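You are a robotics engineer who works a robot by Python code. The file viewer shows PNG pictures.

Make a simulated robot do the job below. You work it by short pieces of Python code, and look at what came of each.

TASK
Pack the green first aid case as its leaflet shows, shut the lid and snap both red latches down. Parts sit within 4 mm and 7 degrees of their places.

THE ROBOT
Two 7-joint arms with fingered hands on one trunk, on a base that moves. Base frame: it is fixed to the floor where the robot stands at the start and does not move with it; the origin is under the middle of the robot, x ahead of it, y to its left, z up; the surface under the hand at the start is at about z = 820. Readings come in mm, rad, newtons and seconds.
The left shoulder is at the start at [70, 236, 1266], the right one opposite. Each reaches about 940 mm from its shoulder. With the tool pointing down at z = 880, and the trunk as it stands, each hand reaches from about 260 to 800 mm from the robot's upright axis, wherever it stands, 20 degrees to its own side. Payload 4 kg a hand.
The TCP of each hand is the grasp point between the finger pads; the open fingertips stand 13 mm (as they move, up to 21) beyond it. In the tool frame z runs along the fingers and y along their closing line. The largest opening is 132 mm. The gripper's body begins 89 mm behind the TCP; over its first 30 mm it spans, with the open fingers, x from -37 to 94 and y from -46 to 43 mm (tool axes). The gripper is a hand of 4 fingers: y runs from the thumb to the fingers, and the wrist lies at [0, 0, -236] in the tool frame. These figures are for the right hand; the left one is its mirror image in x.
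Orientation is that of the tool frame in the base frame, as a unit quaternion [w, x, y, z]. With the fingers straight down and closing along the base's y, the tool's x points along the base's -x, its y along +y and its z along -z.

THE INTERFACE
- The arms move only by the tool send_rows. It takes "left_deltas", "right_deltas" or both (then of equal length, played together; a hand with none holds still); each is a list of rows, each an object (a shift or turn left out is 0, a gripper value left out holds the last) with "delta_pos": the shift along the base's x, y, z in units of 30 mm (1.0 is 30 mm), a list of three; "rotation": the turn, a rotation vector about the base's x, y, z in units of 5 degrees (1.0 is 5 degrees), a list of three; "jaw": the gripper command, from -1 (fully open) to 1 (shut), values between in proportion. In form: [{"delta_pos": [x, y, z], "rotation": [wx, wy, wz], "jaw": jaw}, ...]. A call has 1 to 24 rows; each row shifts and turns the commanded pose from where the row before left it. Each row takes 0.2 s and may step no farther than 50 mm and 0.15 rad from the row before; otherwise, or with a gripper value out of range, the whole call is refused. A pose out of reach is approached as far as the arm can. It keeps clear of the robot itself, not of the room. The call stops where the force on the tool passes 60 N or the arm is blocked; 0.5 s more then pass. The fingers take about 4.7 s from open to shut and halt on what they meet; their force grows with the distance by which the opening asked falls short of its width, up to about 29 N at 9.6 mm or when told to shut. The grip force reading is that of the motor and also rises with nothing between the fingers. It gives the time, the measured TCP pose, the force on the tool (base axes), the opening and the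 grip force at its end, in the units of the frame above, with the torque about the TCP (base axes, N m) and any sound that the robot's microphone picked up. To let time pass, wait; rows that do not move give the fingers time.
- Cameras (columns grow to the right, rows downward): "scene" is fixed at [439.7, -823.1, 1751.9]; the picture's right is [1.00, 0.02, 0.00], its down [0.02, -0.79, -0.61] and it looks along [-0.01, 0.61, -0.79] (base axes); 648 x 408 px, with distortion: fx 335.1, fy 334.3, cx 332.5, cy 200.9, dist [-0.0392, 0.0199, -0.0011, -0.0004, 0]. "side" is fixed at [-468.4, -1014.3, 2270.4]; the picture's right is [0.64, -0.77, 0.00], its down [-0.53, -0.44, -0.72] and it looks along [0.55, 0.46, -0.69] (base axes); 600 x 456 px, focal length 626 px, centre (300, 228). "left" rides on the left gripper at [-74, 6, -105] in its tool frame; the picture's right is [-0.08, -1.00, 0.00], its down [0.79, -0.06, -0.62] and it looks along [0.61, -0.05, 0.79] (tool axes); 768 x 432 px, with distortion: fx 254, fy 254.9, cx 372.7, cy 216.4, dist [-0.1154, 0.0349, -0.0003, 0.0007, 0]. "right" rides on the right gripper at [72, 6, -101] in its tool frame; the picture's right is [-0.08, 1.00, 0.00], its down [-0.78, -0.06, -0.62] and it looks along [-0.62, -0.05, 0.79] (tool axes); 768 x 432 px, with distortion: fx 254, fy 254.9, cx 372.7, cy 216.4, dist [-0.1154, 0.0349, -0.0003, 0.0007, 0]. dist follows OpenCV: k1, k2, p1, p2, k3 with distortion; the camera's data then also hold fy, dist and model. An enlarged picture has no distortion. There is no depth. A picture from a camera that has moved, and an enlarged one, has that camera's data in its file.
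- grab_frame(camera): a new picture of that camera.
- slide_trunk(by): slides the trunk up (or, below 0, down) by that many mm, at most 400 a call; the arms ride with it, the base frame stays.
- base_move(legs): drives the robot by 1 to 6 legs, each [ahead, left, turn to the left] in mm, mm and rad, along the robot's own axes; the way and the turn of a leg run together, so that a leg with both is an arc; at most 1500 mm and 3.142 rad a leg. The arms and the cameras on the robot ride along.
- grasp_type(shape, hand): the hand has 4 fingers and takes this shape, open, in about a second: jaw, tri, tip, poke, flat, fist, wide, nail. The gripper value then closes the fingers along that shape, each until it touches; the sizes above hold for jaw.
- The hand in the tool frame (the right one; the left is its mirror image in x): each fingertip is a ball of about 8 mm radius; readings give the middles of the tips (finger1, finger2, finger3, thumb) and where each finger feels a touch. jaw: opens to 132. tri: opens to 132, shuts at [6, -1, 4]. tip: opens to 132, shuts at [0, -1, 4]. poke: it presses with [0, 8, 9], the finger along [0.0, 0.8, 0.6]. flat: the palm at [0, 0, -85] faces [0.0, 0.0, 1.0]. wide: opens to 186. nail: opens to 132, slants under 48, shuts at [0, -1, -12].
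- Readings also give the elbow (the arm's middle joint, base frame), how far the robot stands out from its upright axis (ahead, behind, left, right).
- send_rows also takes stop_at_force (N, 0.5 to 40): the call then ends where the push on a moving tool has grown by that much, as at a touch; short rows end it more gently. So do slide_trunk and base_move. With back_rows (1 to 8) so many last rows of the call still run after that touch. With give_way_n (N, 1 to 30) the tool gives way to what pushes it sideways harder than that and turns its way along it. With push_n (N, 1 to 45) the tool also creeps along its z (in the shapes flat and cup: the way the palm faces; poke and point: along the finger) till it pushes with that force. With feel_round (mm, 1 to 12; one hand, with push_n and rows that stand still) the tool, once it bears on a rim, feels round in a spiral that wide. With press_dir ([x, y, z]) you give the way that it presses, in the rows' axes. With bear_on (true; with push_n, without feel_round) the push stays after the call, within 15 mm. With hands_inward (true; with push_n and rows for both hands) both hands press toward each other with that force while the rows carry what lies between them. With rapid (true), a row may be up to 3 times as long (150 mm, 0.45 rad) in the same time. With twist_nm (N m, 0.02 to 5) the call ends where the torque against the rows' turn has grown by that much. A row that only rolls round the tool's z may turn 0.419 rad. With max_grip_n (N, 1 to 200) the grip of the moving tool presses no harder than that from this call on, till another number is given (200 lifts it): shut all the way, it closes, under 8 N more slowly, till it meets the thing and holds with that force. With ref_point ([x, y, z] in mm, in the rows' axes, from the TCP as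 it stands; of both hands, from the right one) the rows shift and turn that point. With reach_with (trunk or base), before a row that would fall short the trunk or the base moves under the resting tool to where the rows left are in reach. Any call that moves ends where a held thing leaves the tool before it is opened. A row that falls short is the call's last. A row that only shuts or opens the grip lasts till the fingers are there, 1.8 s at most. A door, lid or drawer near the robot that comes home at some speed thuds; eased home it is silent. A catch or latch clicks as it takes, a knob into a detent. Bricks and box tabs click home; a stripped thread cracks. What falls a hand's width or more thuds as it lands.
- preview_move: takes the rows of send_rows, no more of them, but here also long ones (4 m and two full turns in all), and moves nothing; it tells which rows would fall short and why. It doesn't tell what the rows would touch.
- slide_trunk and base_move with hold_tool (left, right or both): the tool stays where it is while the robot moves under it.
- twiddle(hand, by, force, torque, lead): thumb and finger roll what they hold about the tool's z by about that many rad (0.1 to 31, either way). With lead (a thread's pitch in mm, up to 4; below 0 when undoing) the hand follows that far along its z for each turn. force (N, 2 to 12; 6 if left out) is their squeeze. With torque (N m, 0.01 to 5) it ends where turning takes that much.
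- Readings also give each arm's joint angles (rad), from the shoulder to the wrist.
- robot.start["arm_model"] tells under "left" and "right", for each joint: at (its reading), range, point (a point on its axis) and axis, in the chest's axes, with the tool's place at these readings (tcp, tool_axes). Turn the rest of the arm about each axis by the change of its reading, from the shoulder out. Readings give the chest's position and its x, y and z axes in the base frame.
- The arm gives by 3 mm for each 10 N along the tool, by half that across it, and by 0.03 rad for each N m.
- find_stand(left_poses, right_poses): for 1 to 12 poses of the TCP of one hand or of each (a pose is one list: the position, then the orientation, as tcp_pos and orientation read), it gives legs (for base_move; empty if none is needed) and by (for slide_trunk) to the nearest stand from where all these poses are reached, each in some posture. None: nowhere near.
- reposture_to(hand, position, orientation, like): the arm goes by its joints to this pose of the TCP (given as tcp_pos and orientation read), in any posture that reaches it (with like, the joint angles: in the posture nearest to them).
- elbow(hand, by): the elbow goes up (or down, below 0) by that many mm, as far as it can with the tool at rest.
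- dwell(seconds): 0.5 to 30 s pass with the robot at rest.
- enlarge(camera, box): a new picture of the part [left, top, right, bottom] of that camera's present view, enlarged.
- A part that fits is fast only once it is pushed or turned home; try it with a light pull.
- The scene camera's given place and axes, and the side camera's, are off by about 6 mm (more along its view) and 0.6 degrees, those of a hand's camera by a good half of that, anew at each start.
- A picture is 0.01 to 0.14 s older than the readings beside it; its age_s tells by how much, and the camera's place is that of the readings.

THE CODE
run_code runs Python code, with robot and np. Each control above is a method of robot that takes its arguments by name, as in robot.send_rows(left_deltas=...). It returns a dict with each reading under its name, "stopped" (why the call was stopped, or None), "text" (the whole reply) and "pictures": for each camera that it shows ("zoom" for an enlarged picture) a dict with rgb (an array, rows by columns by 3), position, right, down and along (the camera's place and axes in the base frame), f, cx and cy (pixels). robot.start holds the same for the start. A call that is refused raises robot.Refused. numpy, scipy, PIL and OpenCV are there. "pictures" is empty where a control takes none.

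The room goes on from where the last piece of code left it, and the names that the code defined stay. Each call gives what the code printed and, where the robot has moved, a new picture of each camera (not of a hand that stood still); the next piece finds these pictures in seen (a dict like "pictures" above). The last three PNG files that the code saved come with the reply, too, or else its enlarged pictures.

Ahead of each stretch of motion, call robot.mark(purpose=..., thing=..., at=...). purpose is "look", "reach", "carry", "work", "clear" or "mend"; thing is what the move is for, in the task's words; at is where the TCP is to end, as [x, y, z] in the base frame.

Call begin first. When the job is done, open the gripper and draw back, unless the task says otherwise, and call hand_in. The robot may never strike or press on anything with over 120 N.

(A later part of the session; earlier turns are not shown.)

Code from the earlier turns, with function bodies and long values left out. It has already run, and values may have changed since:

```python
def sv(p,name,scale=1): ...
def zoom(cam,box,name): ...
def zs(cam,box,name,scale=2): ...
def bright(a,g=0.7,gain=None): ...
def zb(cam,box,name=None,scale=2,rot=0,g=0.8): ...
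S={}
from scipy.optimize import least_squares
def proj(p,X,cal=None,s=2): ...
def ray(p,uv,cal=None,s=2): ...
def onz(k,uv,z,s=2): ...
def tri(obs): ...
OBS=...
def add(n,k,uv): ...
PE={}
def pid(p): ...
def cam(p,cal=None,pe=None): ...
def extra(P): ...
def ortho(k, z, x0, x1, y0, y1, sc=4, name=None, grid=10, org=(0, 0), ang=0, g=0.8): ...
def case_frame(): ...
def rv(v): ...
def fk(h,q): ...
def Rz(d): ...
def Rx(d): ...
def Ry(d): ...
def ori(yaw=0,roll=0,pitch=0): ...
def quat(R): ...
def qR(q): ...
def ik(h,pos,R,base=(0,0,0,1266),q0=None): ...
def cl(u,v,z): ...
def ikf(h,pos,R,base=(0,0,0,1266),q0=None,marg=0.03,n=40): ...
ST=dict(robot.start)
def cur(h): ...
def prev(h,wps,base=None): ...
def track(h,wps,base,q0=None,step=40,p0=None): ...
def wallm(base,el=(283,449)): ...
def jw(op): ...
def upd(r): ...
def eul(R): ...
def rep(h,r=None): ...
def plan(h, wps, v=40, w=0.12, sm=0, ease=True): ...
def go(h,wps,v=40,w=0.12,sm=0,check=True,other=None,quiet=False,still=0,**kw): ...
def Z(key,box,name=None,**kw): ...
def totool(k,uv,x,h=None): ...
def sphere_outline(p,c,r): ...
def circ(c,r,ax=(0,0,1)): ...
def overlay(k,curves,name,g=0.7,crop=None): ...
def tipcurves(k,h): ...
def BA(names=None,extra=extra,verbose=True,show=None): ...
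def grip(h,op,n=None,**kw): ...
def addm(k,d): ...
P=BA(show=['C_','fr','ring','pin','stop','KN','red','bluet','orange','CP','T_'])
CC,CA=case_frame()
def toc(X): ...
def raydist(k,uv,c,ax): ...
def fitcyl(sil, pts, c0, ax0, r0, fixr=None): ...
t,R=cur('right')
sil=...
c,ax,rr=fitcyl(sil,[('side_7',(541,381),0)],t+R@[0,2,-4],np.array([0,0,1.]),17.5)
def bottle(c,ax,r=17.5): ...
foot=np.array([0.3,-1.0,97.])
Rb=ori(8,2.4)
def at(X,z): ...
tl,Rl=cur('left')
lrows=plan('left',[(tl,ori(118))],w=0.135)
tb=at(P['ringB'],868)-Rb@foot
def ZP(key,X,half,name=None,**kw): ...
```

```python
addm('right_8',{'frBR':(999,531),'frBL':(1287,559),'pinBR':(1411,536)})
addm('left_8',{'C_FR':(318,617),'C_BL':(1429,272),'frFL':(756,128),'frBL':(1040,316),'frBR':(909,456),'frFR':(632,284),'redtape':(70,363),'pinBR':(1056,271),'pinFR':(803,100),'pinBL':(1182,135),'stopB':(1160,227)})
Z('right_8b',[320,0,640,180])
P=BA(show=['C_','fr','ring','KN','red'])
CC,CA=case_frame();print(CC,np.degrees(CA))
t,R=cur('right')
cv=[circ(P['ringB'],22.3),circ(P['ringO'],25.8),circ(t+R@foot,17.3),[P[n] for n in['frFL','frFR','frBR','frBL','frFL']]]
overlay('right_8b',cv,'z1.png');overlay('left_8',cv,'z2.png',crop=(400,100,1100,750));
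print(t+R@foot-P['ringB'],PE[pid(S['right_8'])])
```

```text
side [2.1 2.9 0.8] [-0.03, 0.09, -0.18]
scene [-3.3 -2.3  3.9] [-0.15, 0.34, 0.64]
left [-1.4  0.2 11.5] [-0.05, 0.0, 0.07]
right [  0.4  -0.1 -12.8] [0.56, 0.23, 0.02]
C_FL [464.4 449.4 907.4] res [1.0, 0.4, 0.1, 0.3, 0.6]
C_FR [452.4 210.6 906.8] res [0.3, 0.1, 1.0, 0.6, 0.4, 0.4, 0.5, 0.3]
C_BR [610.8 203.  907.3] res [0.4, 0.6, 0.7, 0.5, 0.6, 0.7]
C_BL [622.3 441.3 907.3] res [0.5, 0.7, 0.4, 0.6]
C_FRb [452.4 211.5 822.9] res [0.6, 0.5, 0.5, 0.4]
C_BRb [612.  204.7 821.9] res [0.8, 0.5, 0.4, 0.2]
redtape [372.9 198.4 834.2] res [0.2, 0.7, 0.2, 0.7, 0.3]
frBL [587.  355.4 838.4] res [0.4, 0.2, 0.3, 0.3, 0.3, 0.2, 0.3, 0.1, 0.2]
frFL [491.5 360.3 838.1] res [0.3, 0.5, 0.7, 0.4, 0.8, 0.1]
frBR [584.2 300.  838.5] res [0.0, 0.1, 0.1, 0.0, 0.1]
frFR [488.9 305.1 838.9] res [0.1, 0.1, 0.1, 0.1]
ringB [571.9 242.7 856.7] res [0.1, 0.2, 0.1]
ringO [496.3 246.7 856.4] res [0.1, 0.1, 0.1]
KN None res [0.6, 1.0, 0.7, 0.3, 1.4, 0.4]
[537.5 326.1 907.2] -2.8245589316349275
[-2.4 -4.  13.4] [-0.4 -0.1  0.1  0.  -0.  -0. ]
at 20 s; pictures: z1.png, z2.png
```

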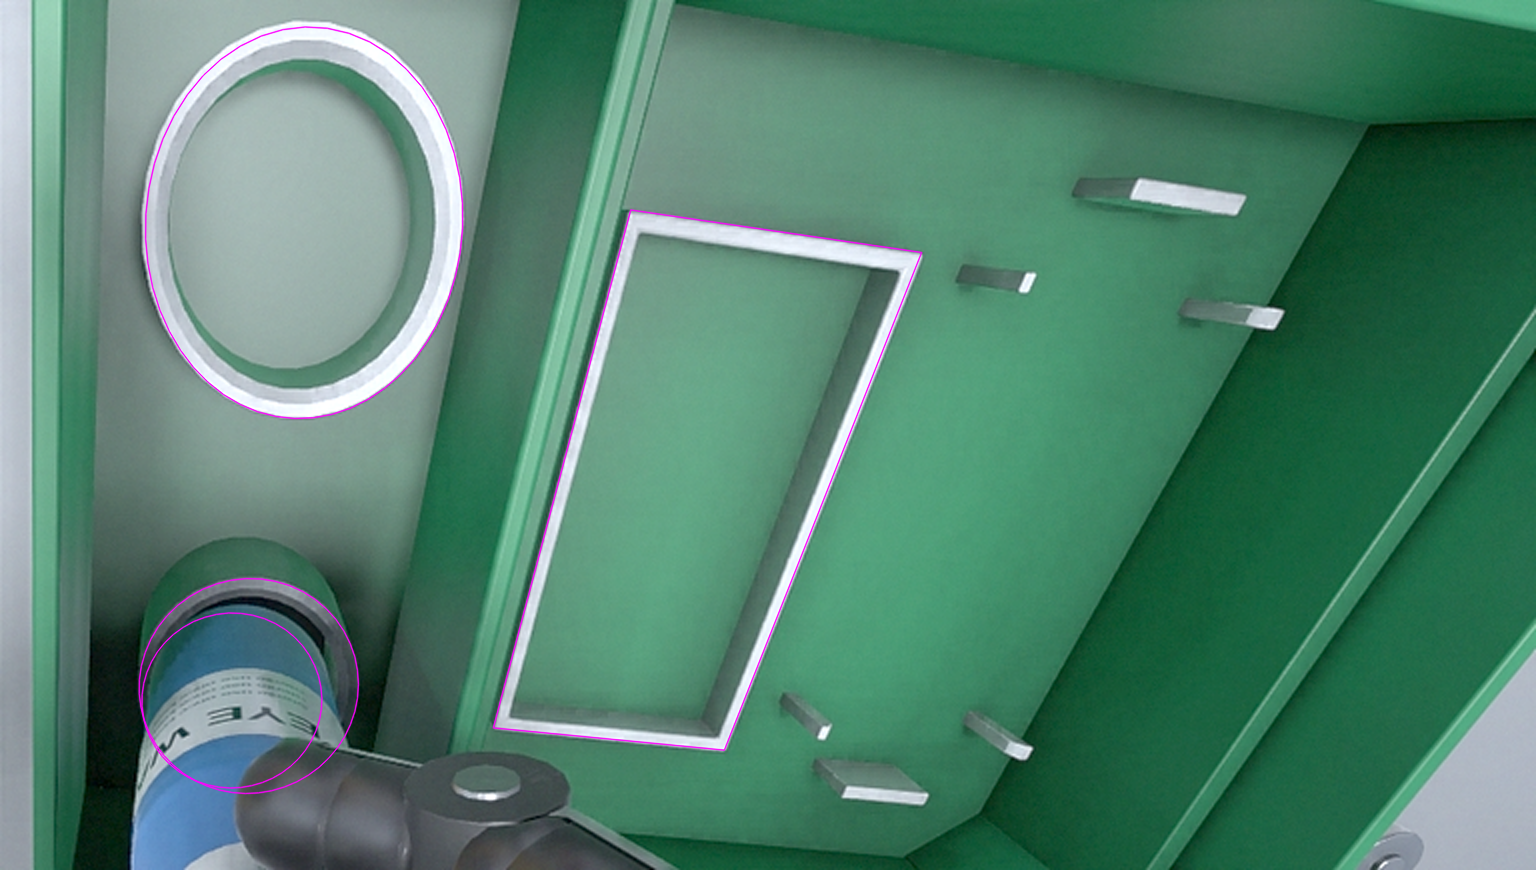

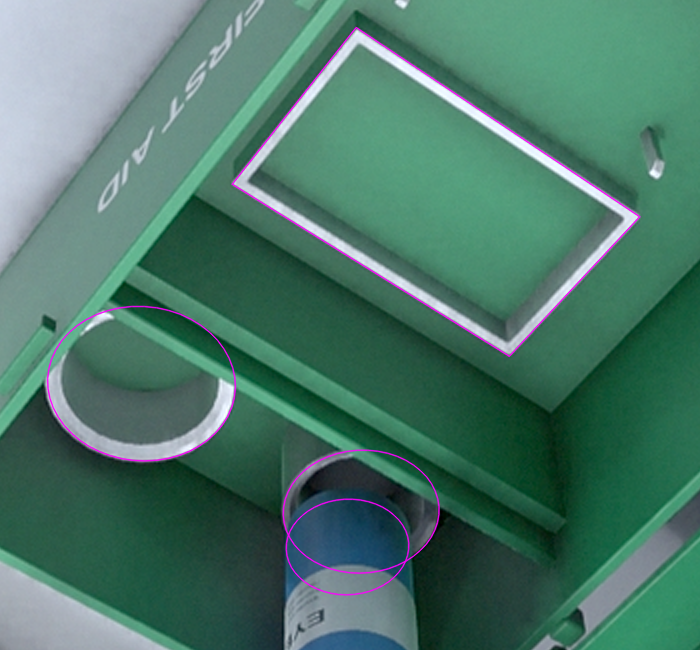

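```python
foot=np.array([1.7,-0.1,97.5])
t,R=cur('right')
tb=at(P['ringB'],824.0)-R@foot
r=go('right',[(at(tb,t[2]-7),None),(tb,None)],v=6,stop_at_force=4)
t,R=cur('right');print(t+R@foot,P['ringB'])
Z('right_9',[270,60,500,210],'z1.png',g=0.6);
```

```text
9 rows
right t 22.2 stop stopped in row 9 (right hand): the force on the tool changed by as much as was asked; the commanded pose now lies on the row's line, as far along as the tool got [576.7 239.7 927.4] yaw/roll/pitch [8.15, 2.4, -0.17] F [-0.7, 0.0, -0.3] M [-0.05, 0.01, -0.03] open 15.1 grip 12.2
   tips [[23.0, 9.5, 3.5], [-0.4, 21.5, 6.1], [-22.7, 9.1, 3.0], [0.0, -16.8, 4.4]] q [1.513, 0.284, -2.119, 1.419, -0.962, 0.023, 1.522]
   > right_touch: [-, [-0.5, 16.2, 5.5], -, [-0.6, -9.8, 3.9]]
   > stopped in row 9 (right hand): the force on the tool changed by as much as was asked; the commanded pose now lies on the row's line, as far along as the tool got
[574.7 243.4 830. ] [571.9 242.7 856.7]
at 22 s; pictures: scene, right, side, z1.png
```

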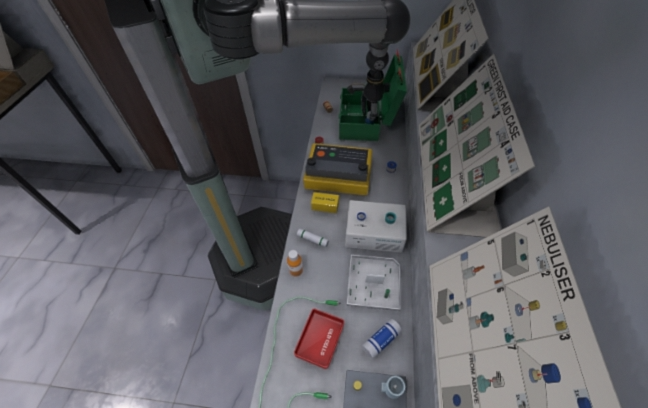

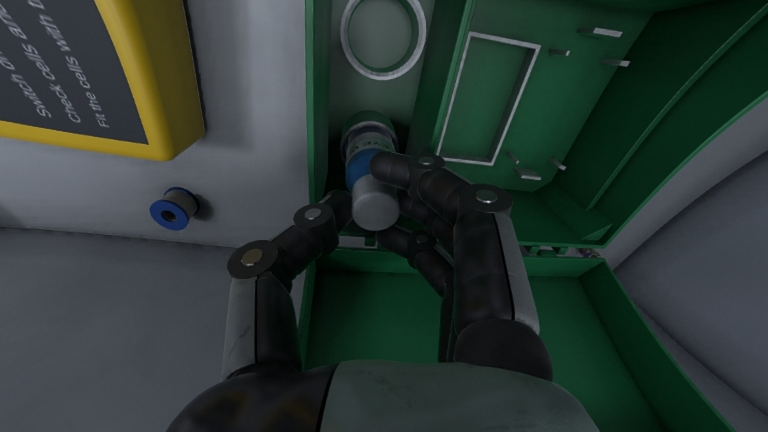

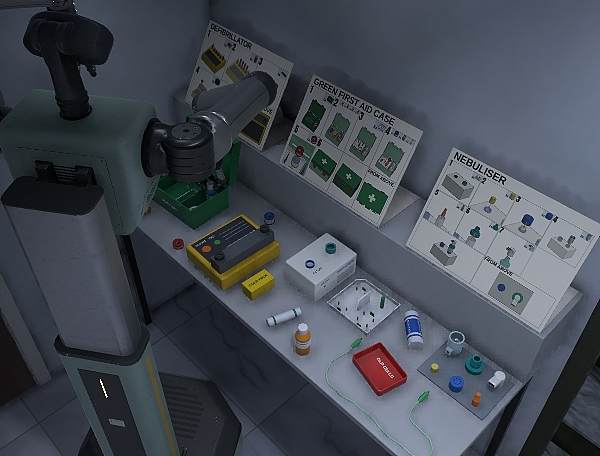

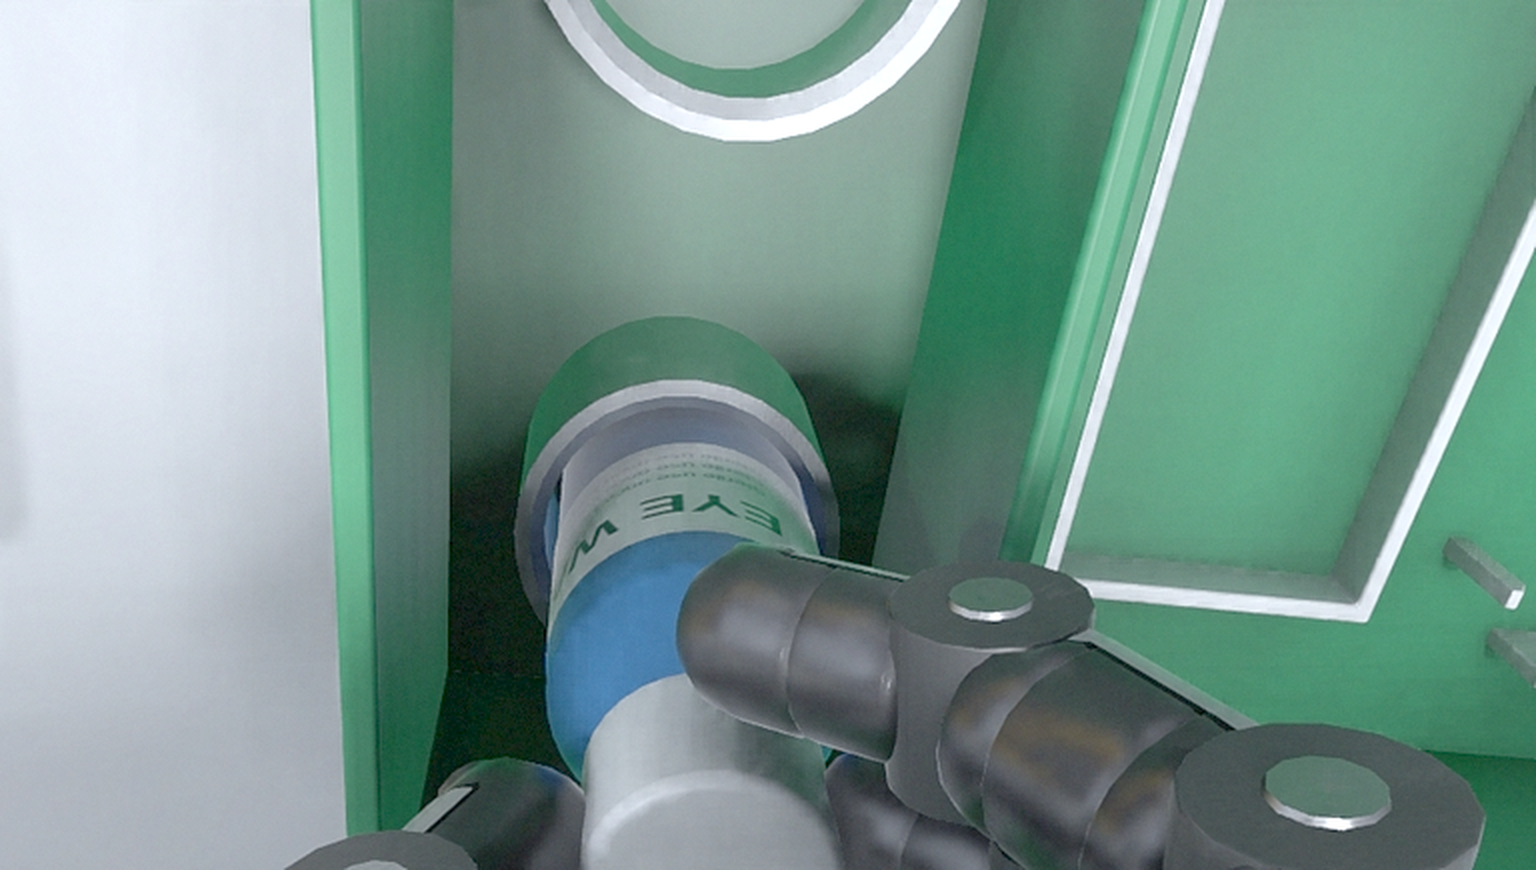

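```python
CMD={}
def start_pose(h):
    p,R=cur(h)
    if CMD.get(h) is not None and np.linalg.norm(CMD[h]-p)<6: p=p+0.75*(CMD[h]-p)
    return p,R
import inspect
_plan0=plan
def plan2(h,wps,*a,**k):
    global cur
    c0=cur;sp=start_pose(h);cur=lambda hh:sp
    try: return _plan0(h,wps,*a,**k)
    finally: cur=c0
def send(rowsd,**kw):
    before={h:(CMD.get(h) if CMD.get(h) is not None else cur(h)[0]) for h in rowsd}
    r=upd(robot.send_rows(**{h+'_deltas':v for h,v in rowsd.items()},**kw))
    for h,rows in rowsd.items():
        CMD[h]=None if (r['stopped'] or 'push_n' in kw or 'give_way_n' in kw or 'ref_point' in kw) else before[h]+30*np.sum([x.get('delta_pos',[0,0,0]) for x in rows],0)
    return r
def go(h,wps,v=40,w=0.12,sm=0,check=True,other=None,quiet=False,still=0,pre=(),ease=True,**kw):
    rows=list(pre)+plan2(h,wps,v,w,sm,ease)+[{} for _ in range(still)]
    o='left' if h=='right' else 'right'
    if other and len(other)>len(rows): rows+=[{} for _ in range(len(other)-len(rows))]
    for i in range(0,len(rows),24):
        a={h:rows[i:i+24]}
        if other: a[o]=(list(other)+[{}]*60)[i:i+len(rows[i:i+24])]
        if check:
            t=robot.preview_move(**{k+'_deltas':v for k,v in a.items()})['text']
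            if 'every row is in reach' not in t: print('NOT SENT',t);return None
        r=send(a,**kw)
        if r['stopped']: break
    if not quiet:
        print(len(rows),'rows; target',np.array(wps[-1][0],float),'cmd',CMD[h]);rep(h)
    return r
t,R=cur('right')
r=go('right',[(t+[-2.6,-0.6,-1],None),(t+[-2.6,-0.6,-5.5],None)],v=2.5,ease=False,stop_at_force=4)
```

```text
3 rows; target [574.1 239.1 921.9] cmd None
right t 23.4 stop stopped in row 3 (right hand): the force on the tool changed by as much as was asked; the commanded pose now lies on the row's line, as far along as the tool got [572.5 240.8 926.8] yaw/roll/pitch [8.27, 2.39, -0.29] F [0.4, 0.1, 1.2] M [-0.04, -0.01, -0.01] open 15.2 grip 11.9
   tips [[23.0, 9.5, 3.5], [-0.4, 21.5, 6.1], [-22.7, 9.1, 3.0], [0.0, -16.8, 4.4]] q [1.51, 0.284, -2.115, 1.426, -0.962, 0.016, 1.525]
   > right_touch: [-, [0.9, 15.7, 5.4], -, [0.7, -10.4, 3.8]]
   > stopped in row 3 (right hand): the force on the tool changed by as much as was asked; the commanded pose now lies on the row's line, as far along as the tool got
at 23 s; pictures: scene, right, side
```

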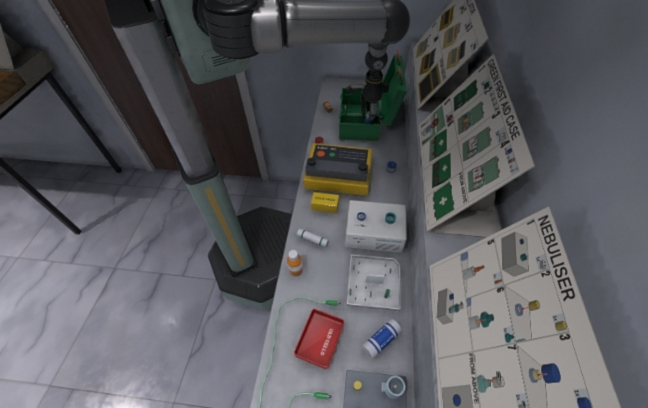

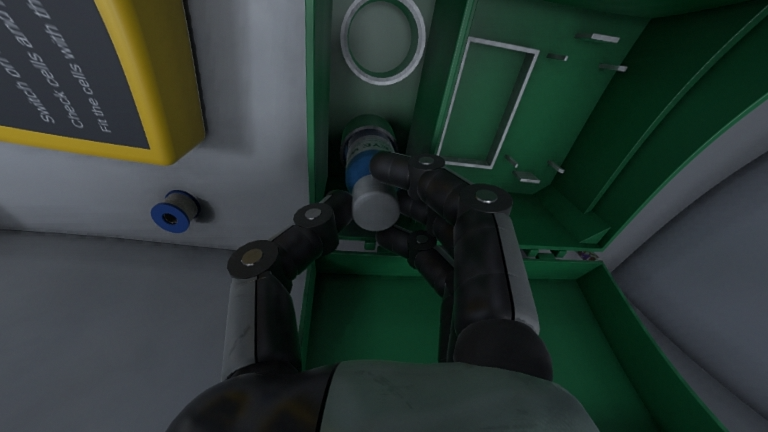

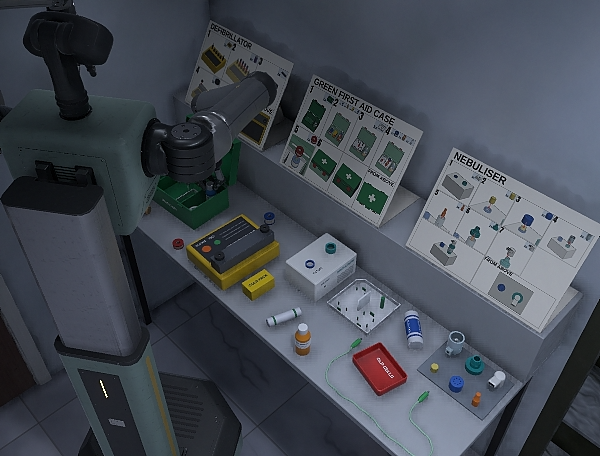

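```python
print(tri({'right_8b':(1368,125),'left_case2':(445,490),'left_case':(469,470),'scene_case2':(430,472)}))
print(tri({'left_8':(950,512),'left_7':(822,142)}))
print('ledge R',toc(tri({'left_8':(965,615),'left_7':(917,141)})),'div top',toc(tri({'left_8':(953,655),'left_7':(947,157),'right_7':(949,655)})))
print('ledge L',toc(tri({'left_case2':(401,515),'left_case':(402,507),'scene_case2':(431,389)})))
print('floor corner',toc(tri({'right_8b':(1368,125),'left_case2':(445,490),'left_case':(469,470),'scene_case2':(430,472)})))
ZP('left_9',cl(38,-81,890),60,'z1.png',g=0.6);ZP('scene_9',cl(38,-81,900),70,'z2.png',g=0.6);
```

```text
[467.4 441.7 826.6]
[611.9 284.  825.6]
ledge R [ 80.  -43.2 868.1] div top [ 74.7 -44.1 889.4]
ledge L [-75.7 112.1 877.1]
floor corner [-75.7 112.1 826.6]
at 23 s; pictures: z1.png, z2.png
```

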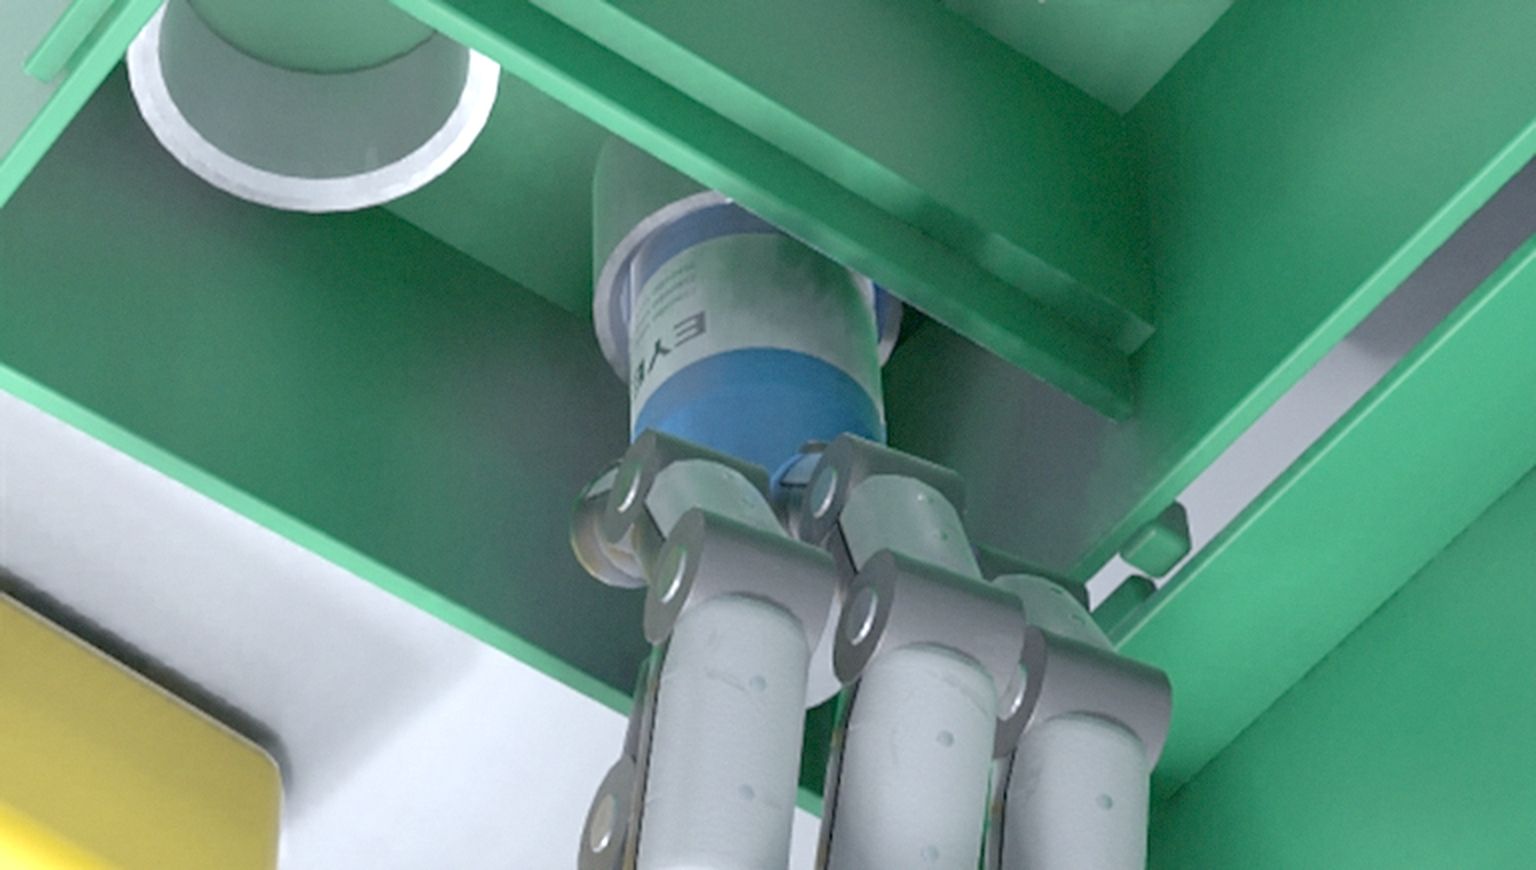

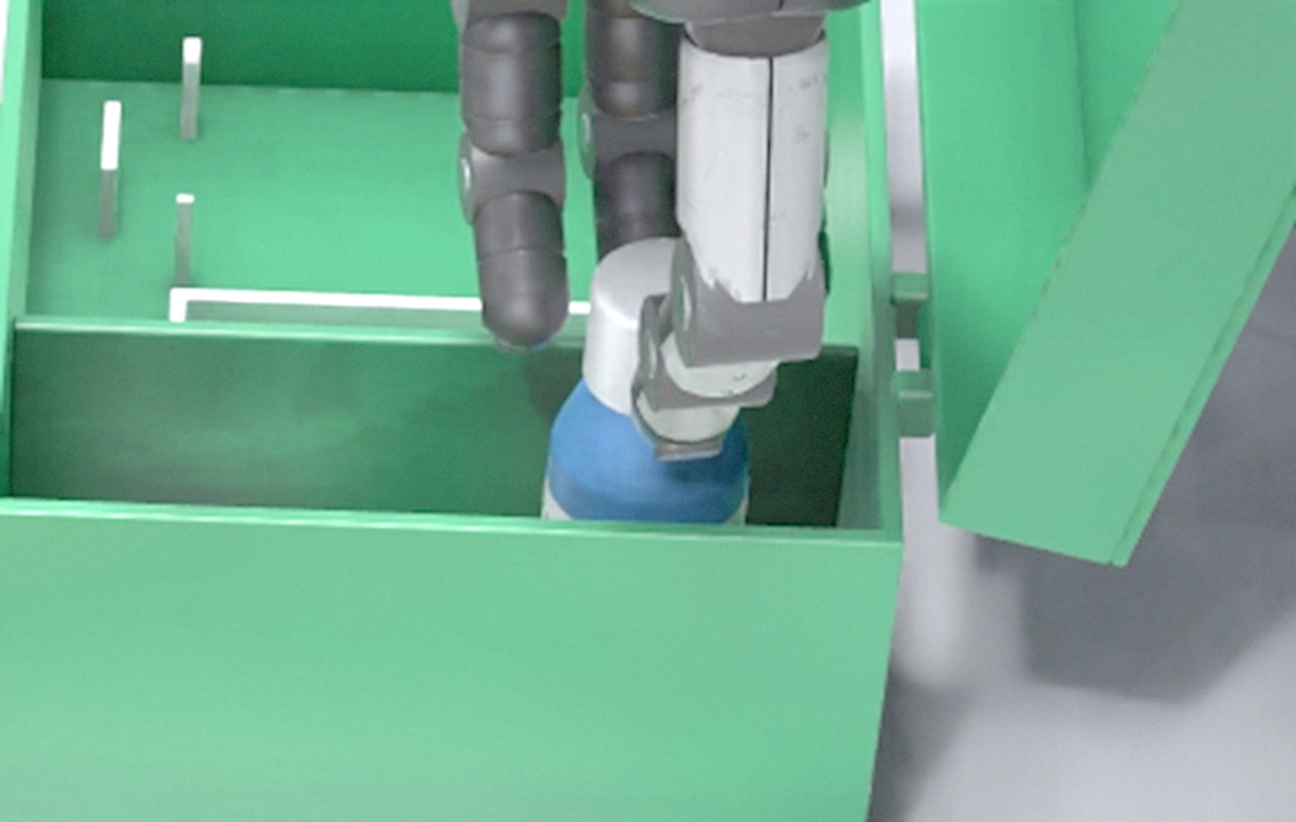

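```python
t,R=cur('right')
robot.mark(purpose='clear',thing='blue eye wash bottle',at=(t+[0,0,50]).tolist())
r=send({'right':[{'jaw':jw(50)}]})
oc=P['orangecap'];print(oc)
robot.mark(purpose='reach',thing='orange wound wash bottle',at=at(oc,918).tolist())
r=go('right',[(t+[0,0,55],ori(8)),([480,-140,990],ori(0)),(at(oc,975)+[15,20,0],ori(-15)),(at(oc,952),ori(-15))],v=42,sm=12)
Z('right_10',[270,100,500,250],'z1.png',g=0.6);
a=ZP('left_10',cl(38,-81,900),50);b=ZP('scene_10',cl(38,-81,910),70);
sv(np.hstack([bright(a['rgb'])[:408,184:584],bright(b['rgb'])[:408,124:524]]),'z2.png',2)
```

```text
[ 320.9 -369.3  923.1]
19 rows; target [ 320.9 -369.3  952. ] cmd [ 320.9 -369.1  952. ]
right t 30.0 stop None [ 322.2 -370.5  952.7] yaw/roll/pitch [-14.82, 0.21, 0.14] F [0.1, 0.5, -0.3] M [0.01, 0.02, 0.02] open 49.1 grip 0.2
   tips [[22.2, 32.6, 5.2], [-0.1, 32.7, 4.5], [-22.8, 32.0, 4.0], [-0.2, -34.7, 3.7]] q [1.204, 2.34, -2.25, 2.236, -0.632, -0.288, 0.415]
at 30 s; pictures: scene, right, side, z1.png, z2.png
```

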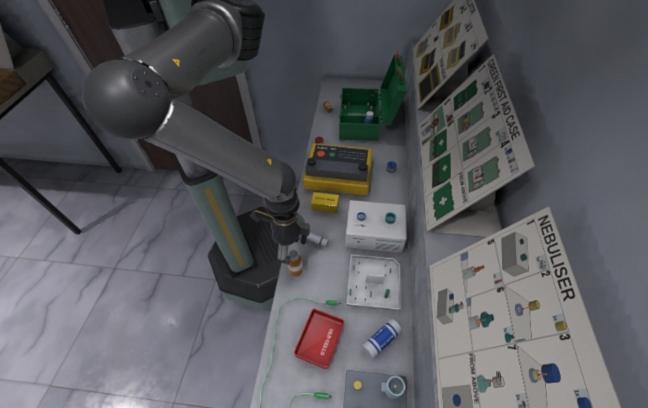

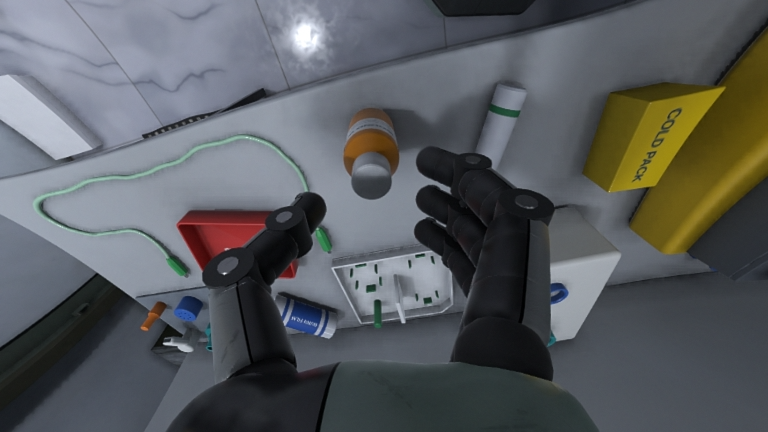

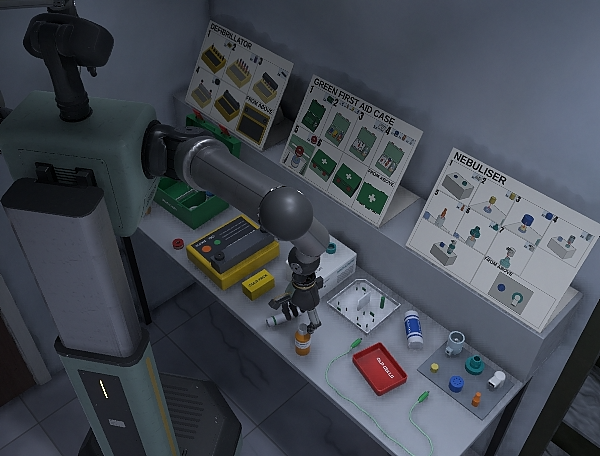

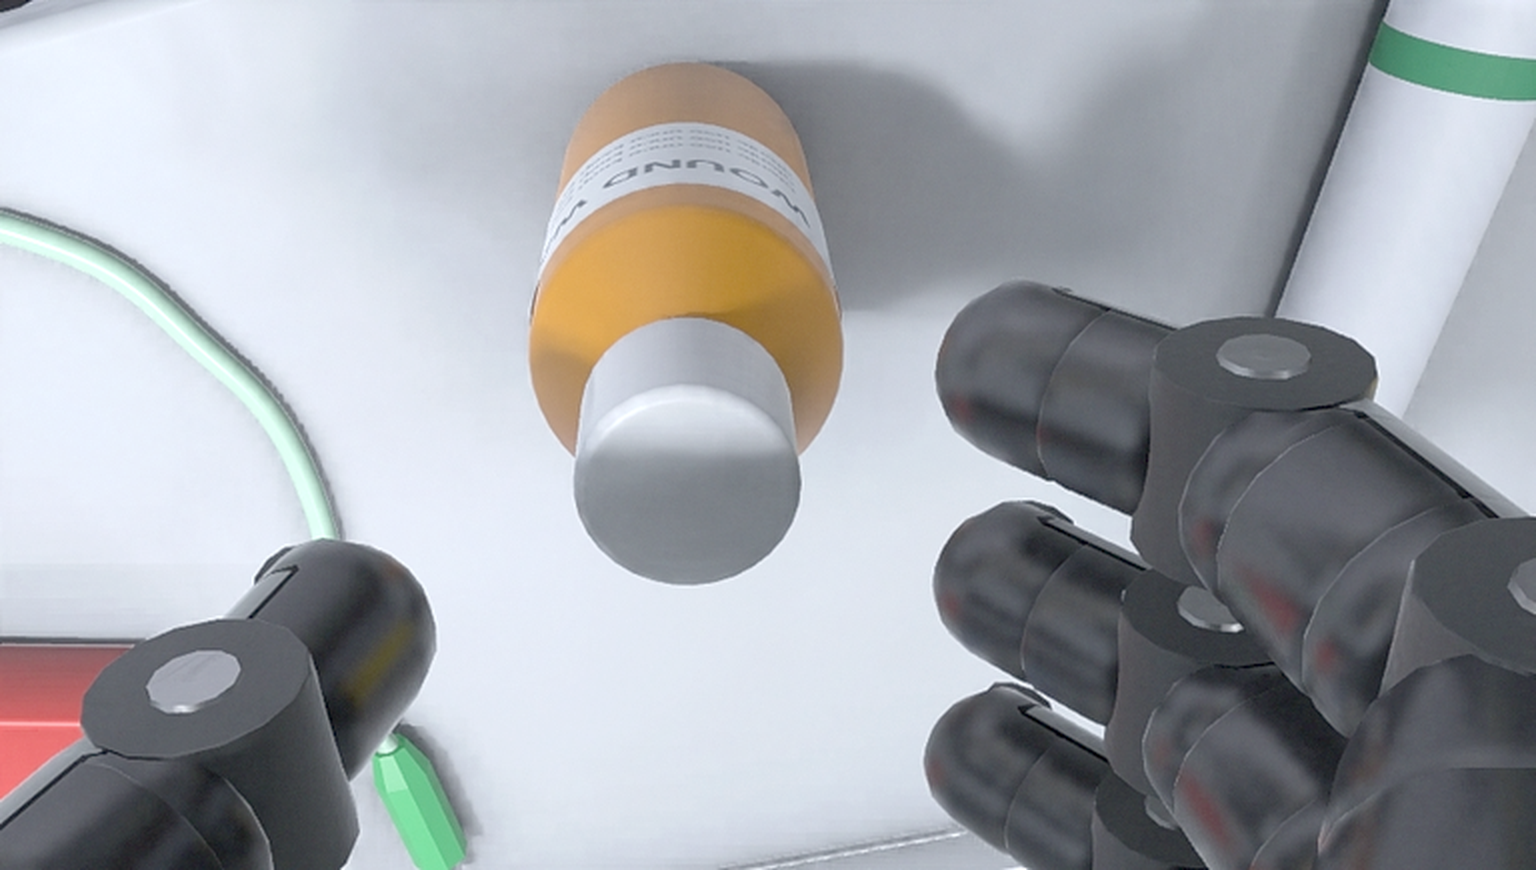

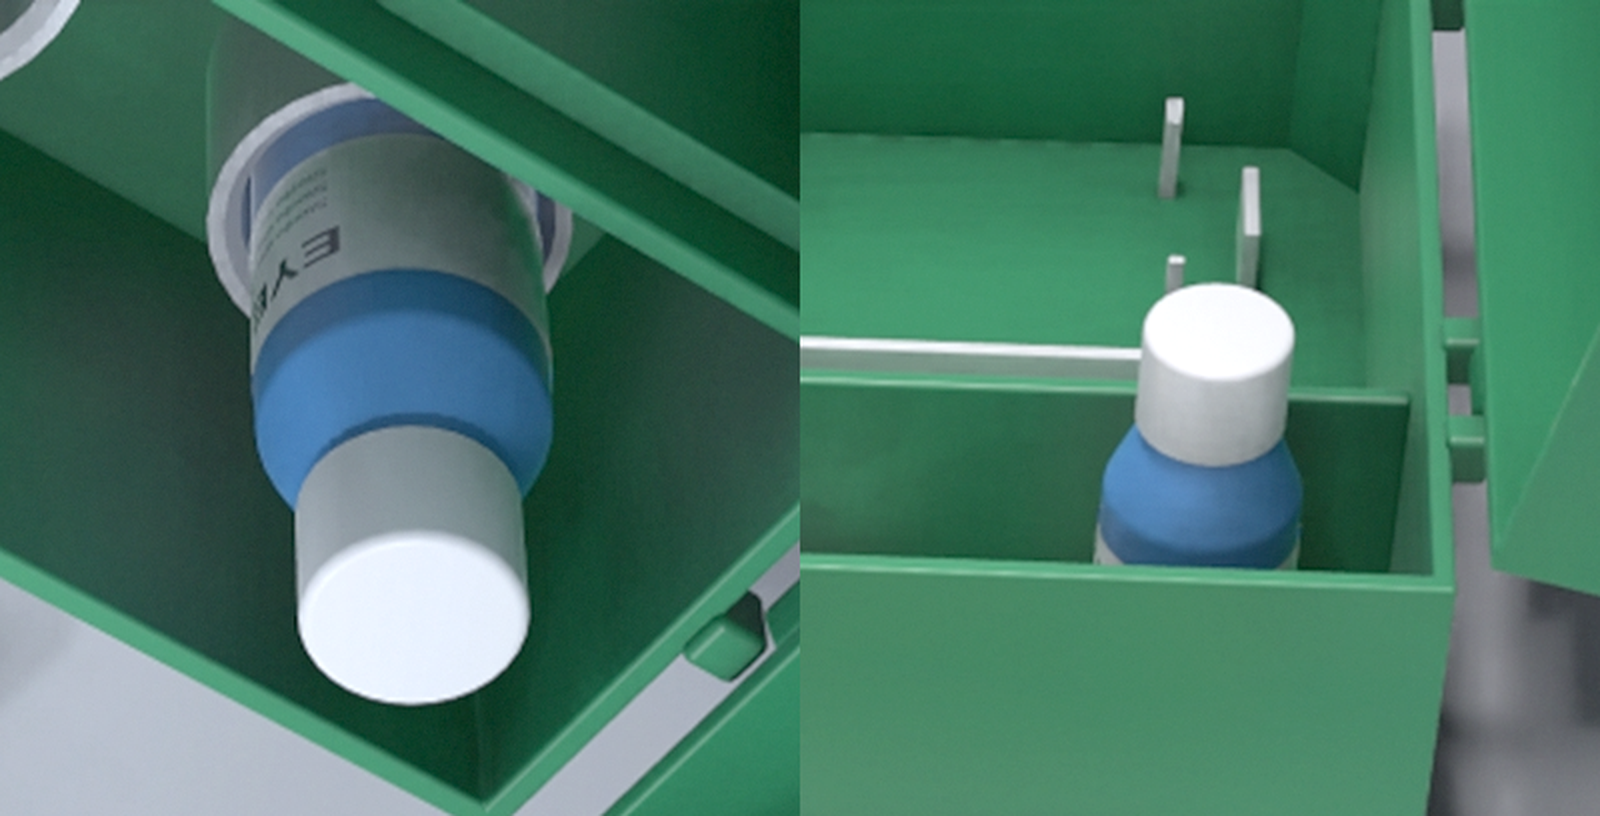

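```python
print('blue cap',tri({'left_10':(413+368,617),'scene_10':(1219-800+248,332)}),P['ringB'])
c=onz('right_10',(687,488),923.2);print(c)
g=at(c,917.5)+ori(-15)@np.array([0,-2.5,0])
r=go('right',[(g,ori(-15),44)],v=14)
Z('right_11',[270,100,500,250],'z1.png',g=0.6);
```

```text
blue cap [570.6 242.2 930.5] [571.9 242.7 856.7]
[ 321.3 -368.8  923.2]
4 rows; target [ 320.7 -371.2  917.5] cmd [ 320.4 -370.8  917.3]
right t 31.1 stop None [ 319.8 -374.1  915.5] yaw/roll/pitch [-15.4, -0.26, 0.2] F [0.9, 0.8, -0.6] M [-0.02, 0.0, -0.01] open 43.8 grip 0.2
   tips [[23.7, 30.2, 5.4], [0.3, 29.9, 5.2], [-23.5, 30.0, 5.2], [-0.3, -30.3, 2.7]] q [1.279, 2.26, -2.388, 2.152, -0.55, -0.323, 0.401]
at 31 s; pictures: scene, right, side, z1.png
```

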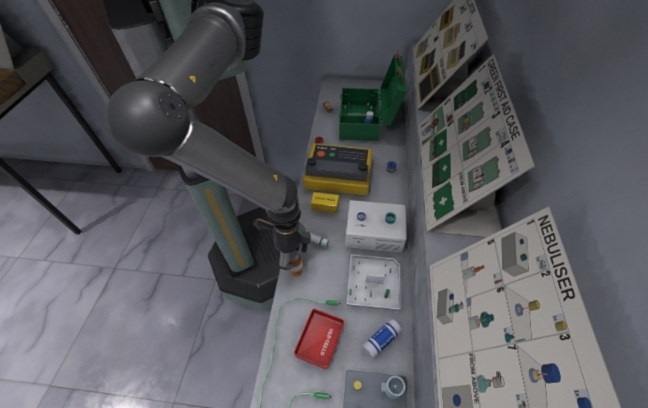

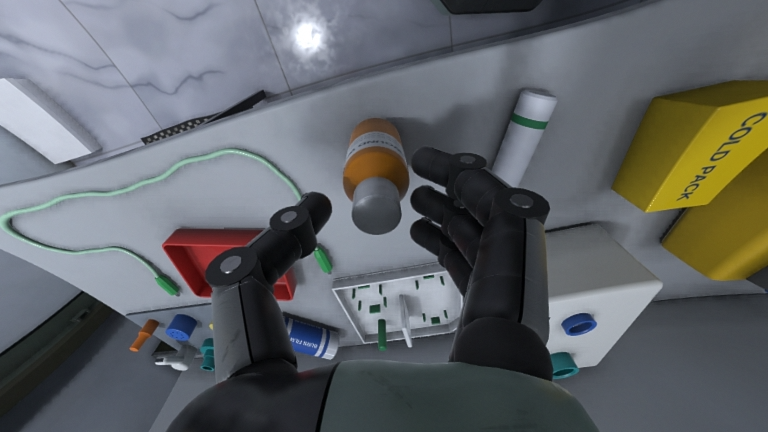

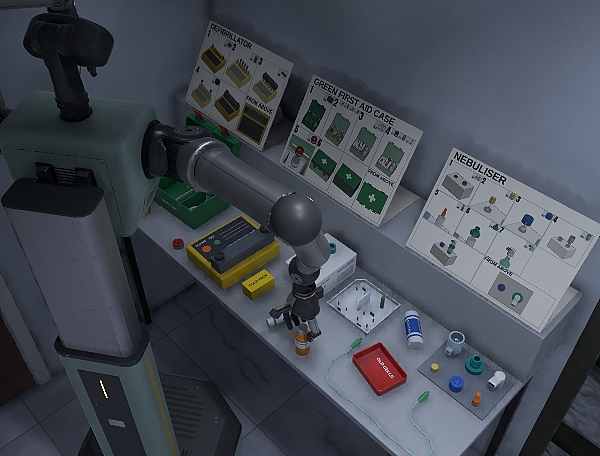

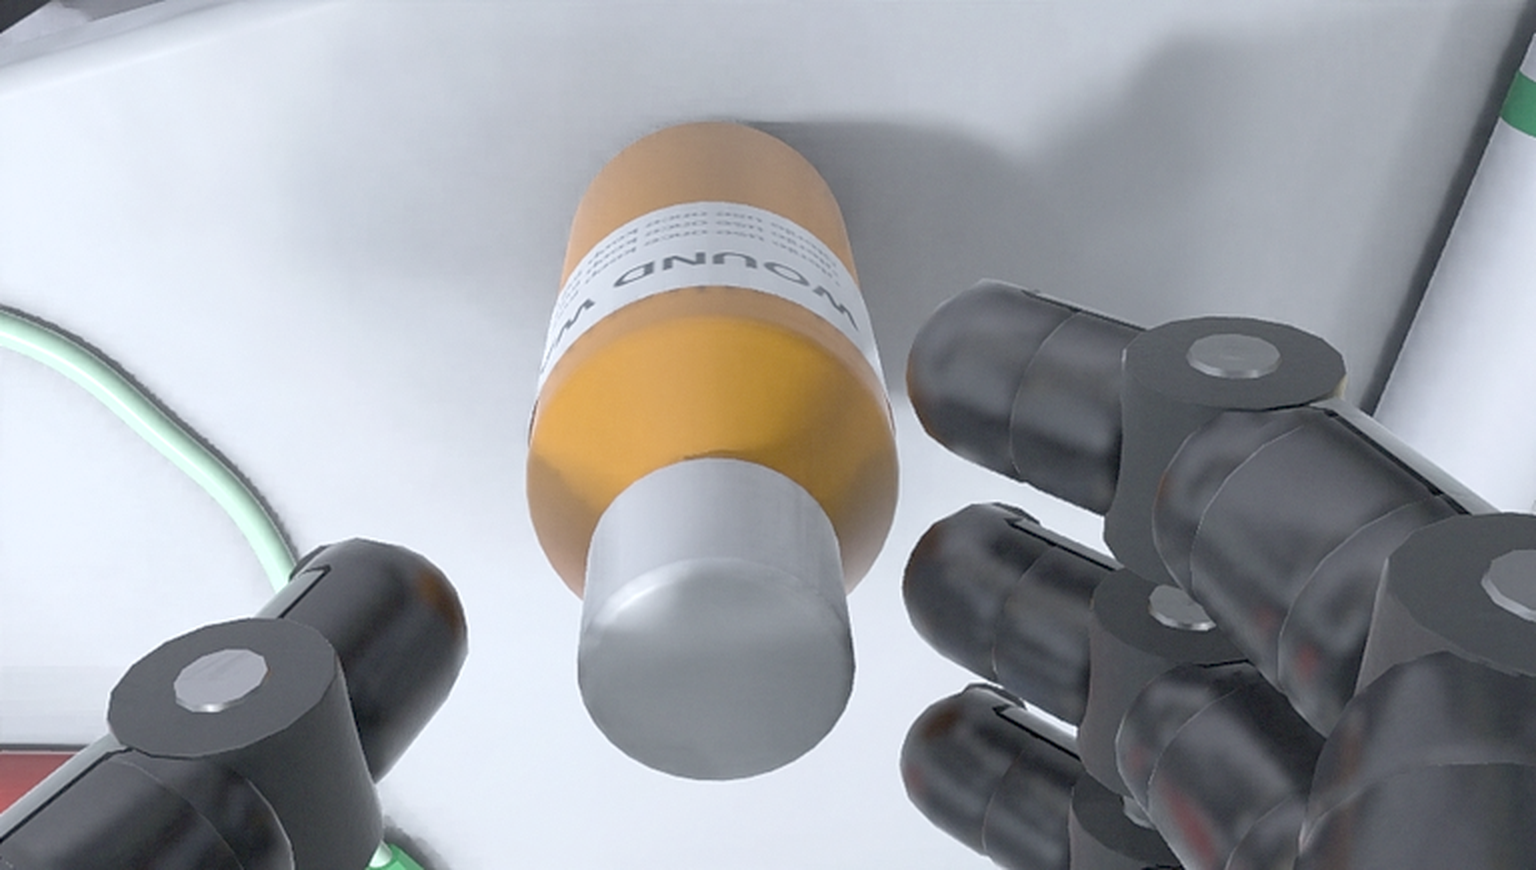

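```python
r=grip('right',0,max_grip_n=12)
Z('right_12',[270,100,500,250])
t,R=cur('right');c=at(P['orangecap'],923.2)
a=overlay('right_12',bottle(c,np.array([0,0,1.]),21),None,crop=(450,80,1000,800))
print(R.T@(c-t))
ro=P['ringO']
cv=[circ(at(ro,z),21.8) for z in(826.3,829.3)]+[circ(ro,25.8)]
b=overlay('left_9',cv,None,crop=(60,0,610,260));d=overlay('right_8b',cv,None,crop=(30,0,580,460))
sv(np.hstack([a,np.vstack([b,d])]),'z1.png',1.3)
```

```text
right t 34.0 stop None [ 319.7 -373.9  915.8] yaw/roll/pitch [-15.4, -0.26, 0.2] F [-1.2, 0.0, -0.9] M [0.03, 0.04, 0.01] open 13.5 grip 12.2
   tips [[23.1, 1.6, 3.1], [0.0, 22.2, 6.0], [-23.0, 2.2, 2.7], [-0.5, -17.0, 1.8]] q [1.279, 2.26, -2.388, 2.154, -0.552, -0.323, 0.401]
   > left_mean force: [0.01, 0.08, 0.02]
   > right_mean force: [-0.07, 0.11, 0.2]
   > right_touch: [-, [-0.3, 15.7, 4.9], -, [-1.4, -8.5, 2.8]]
[ 0.1  4.7 -7.4]
at 34 s; pictures: scene, right, side, z1.png
```

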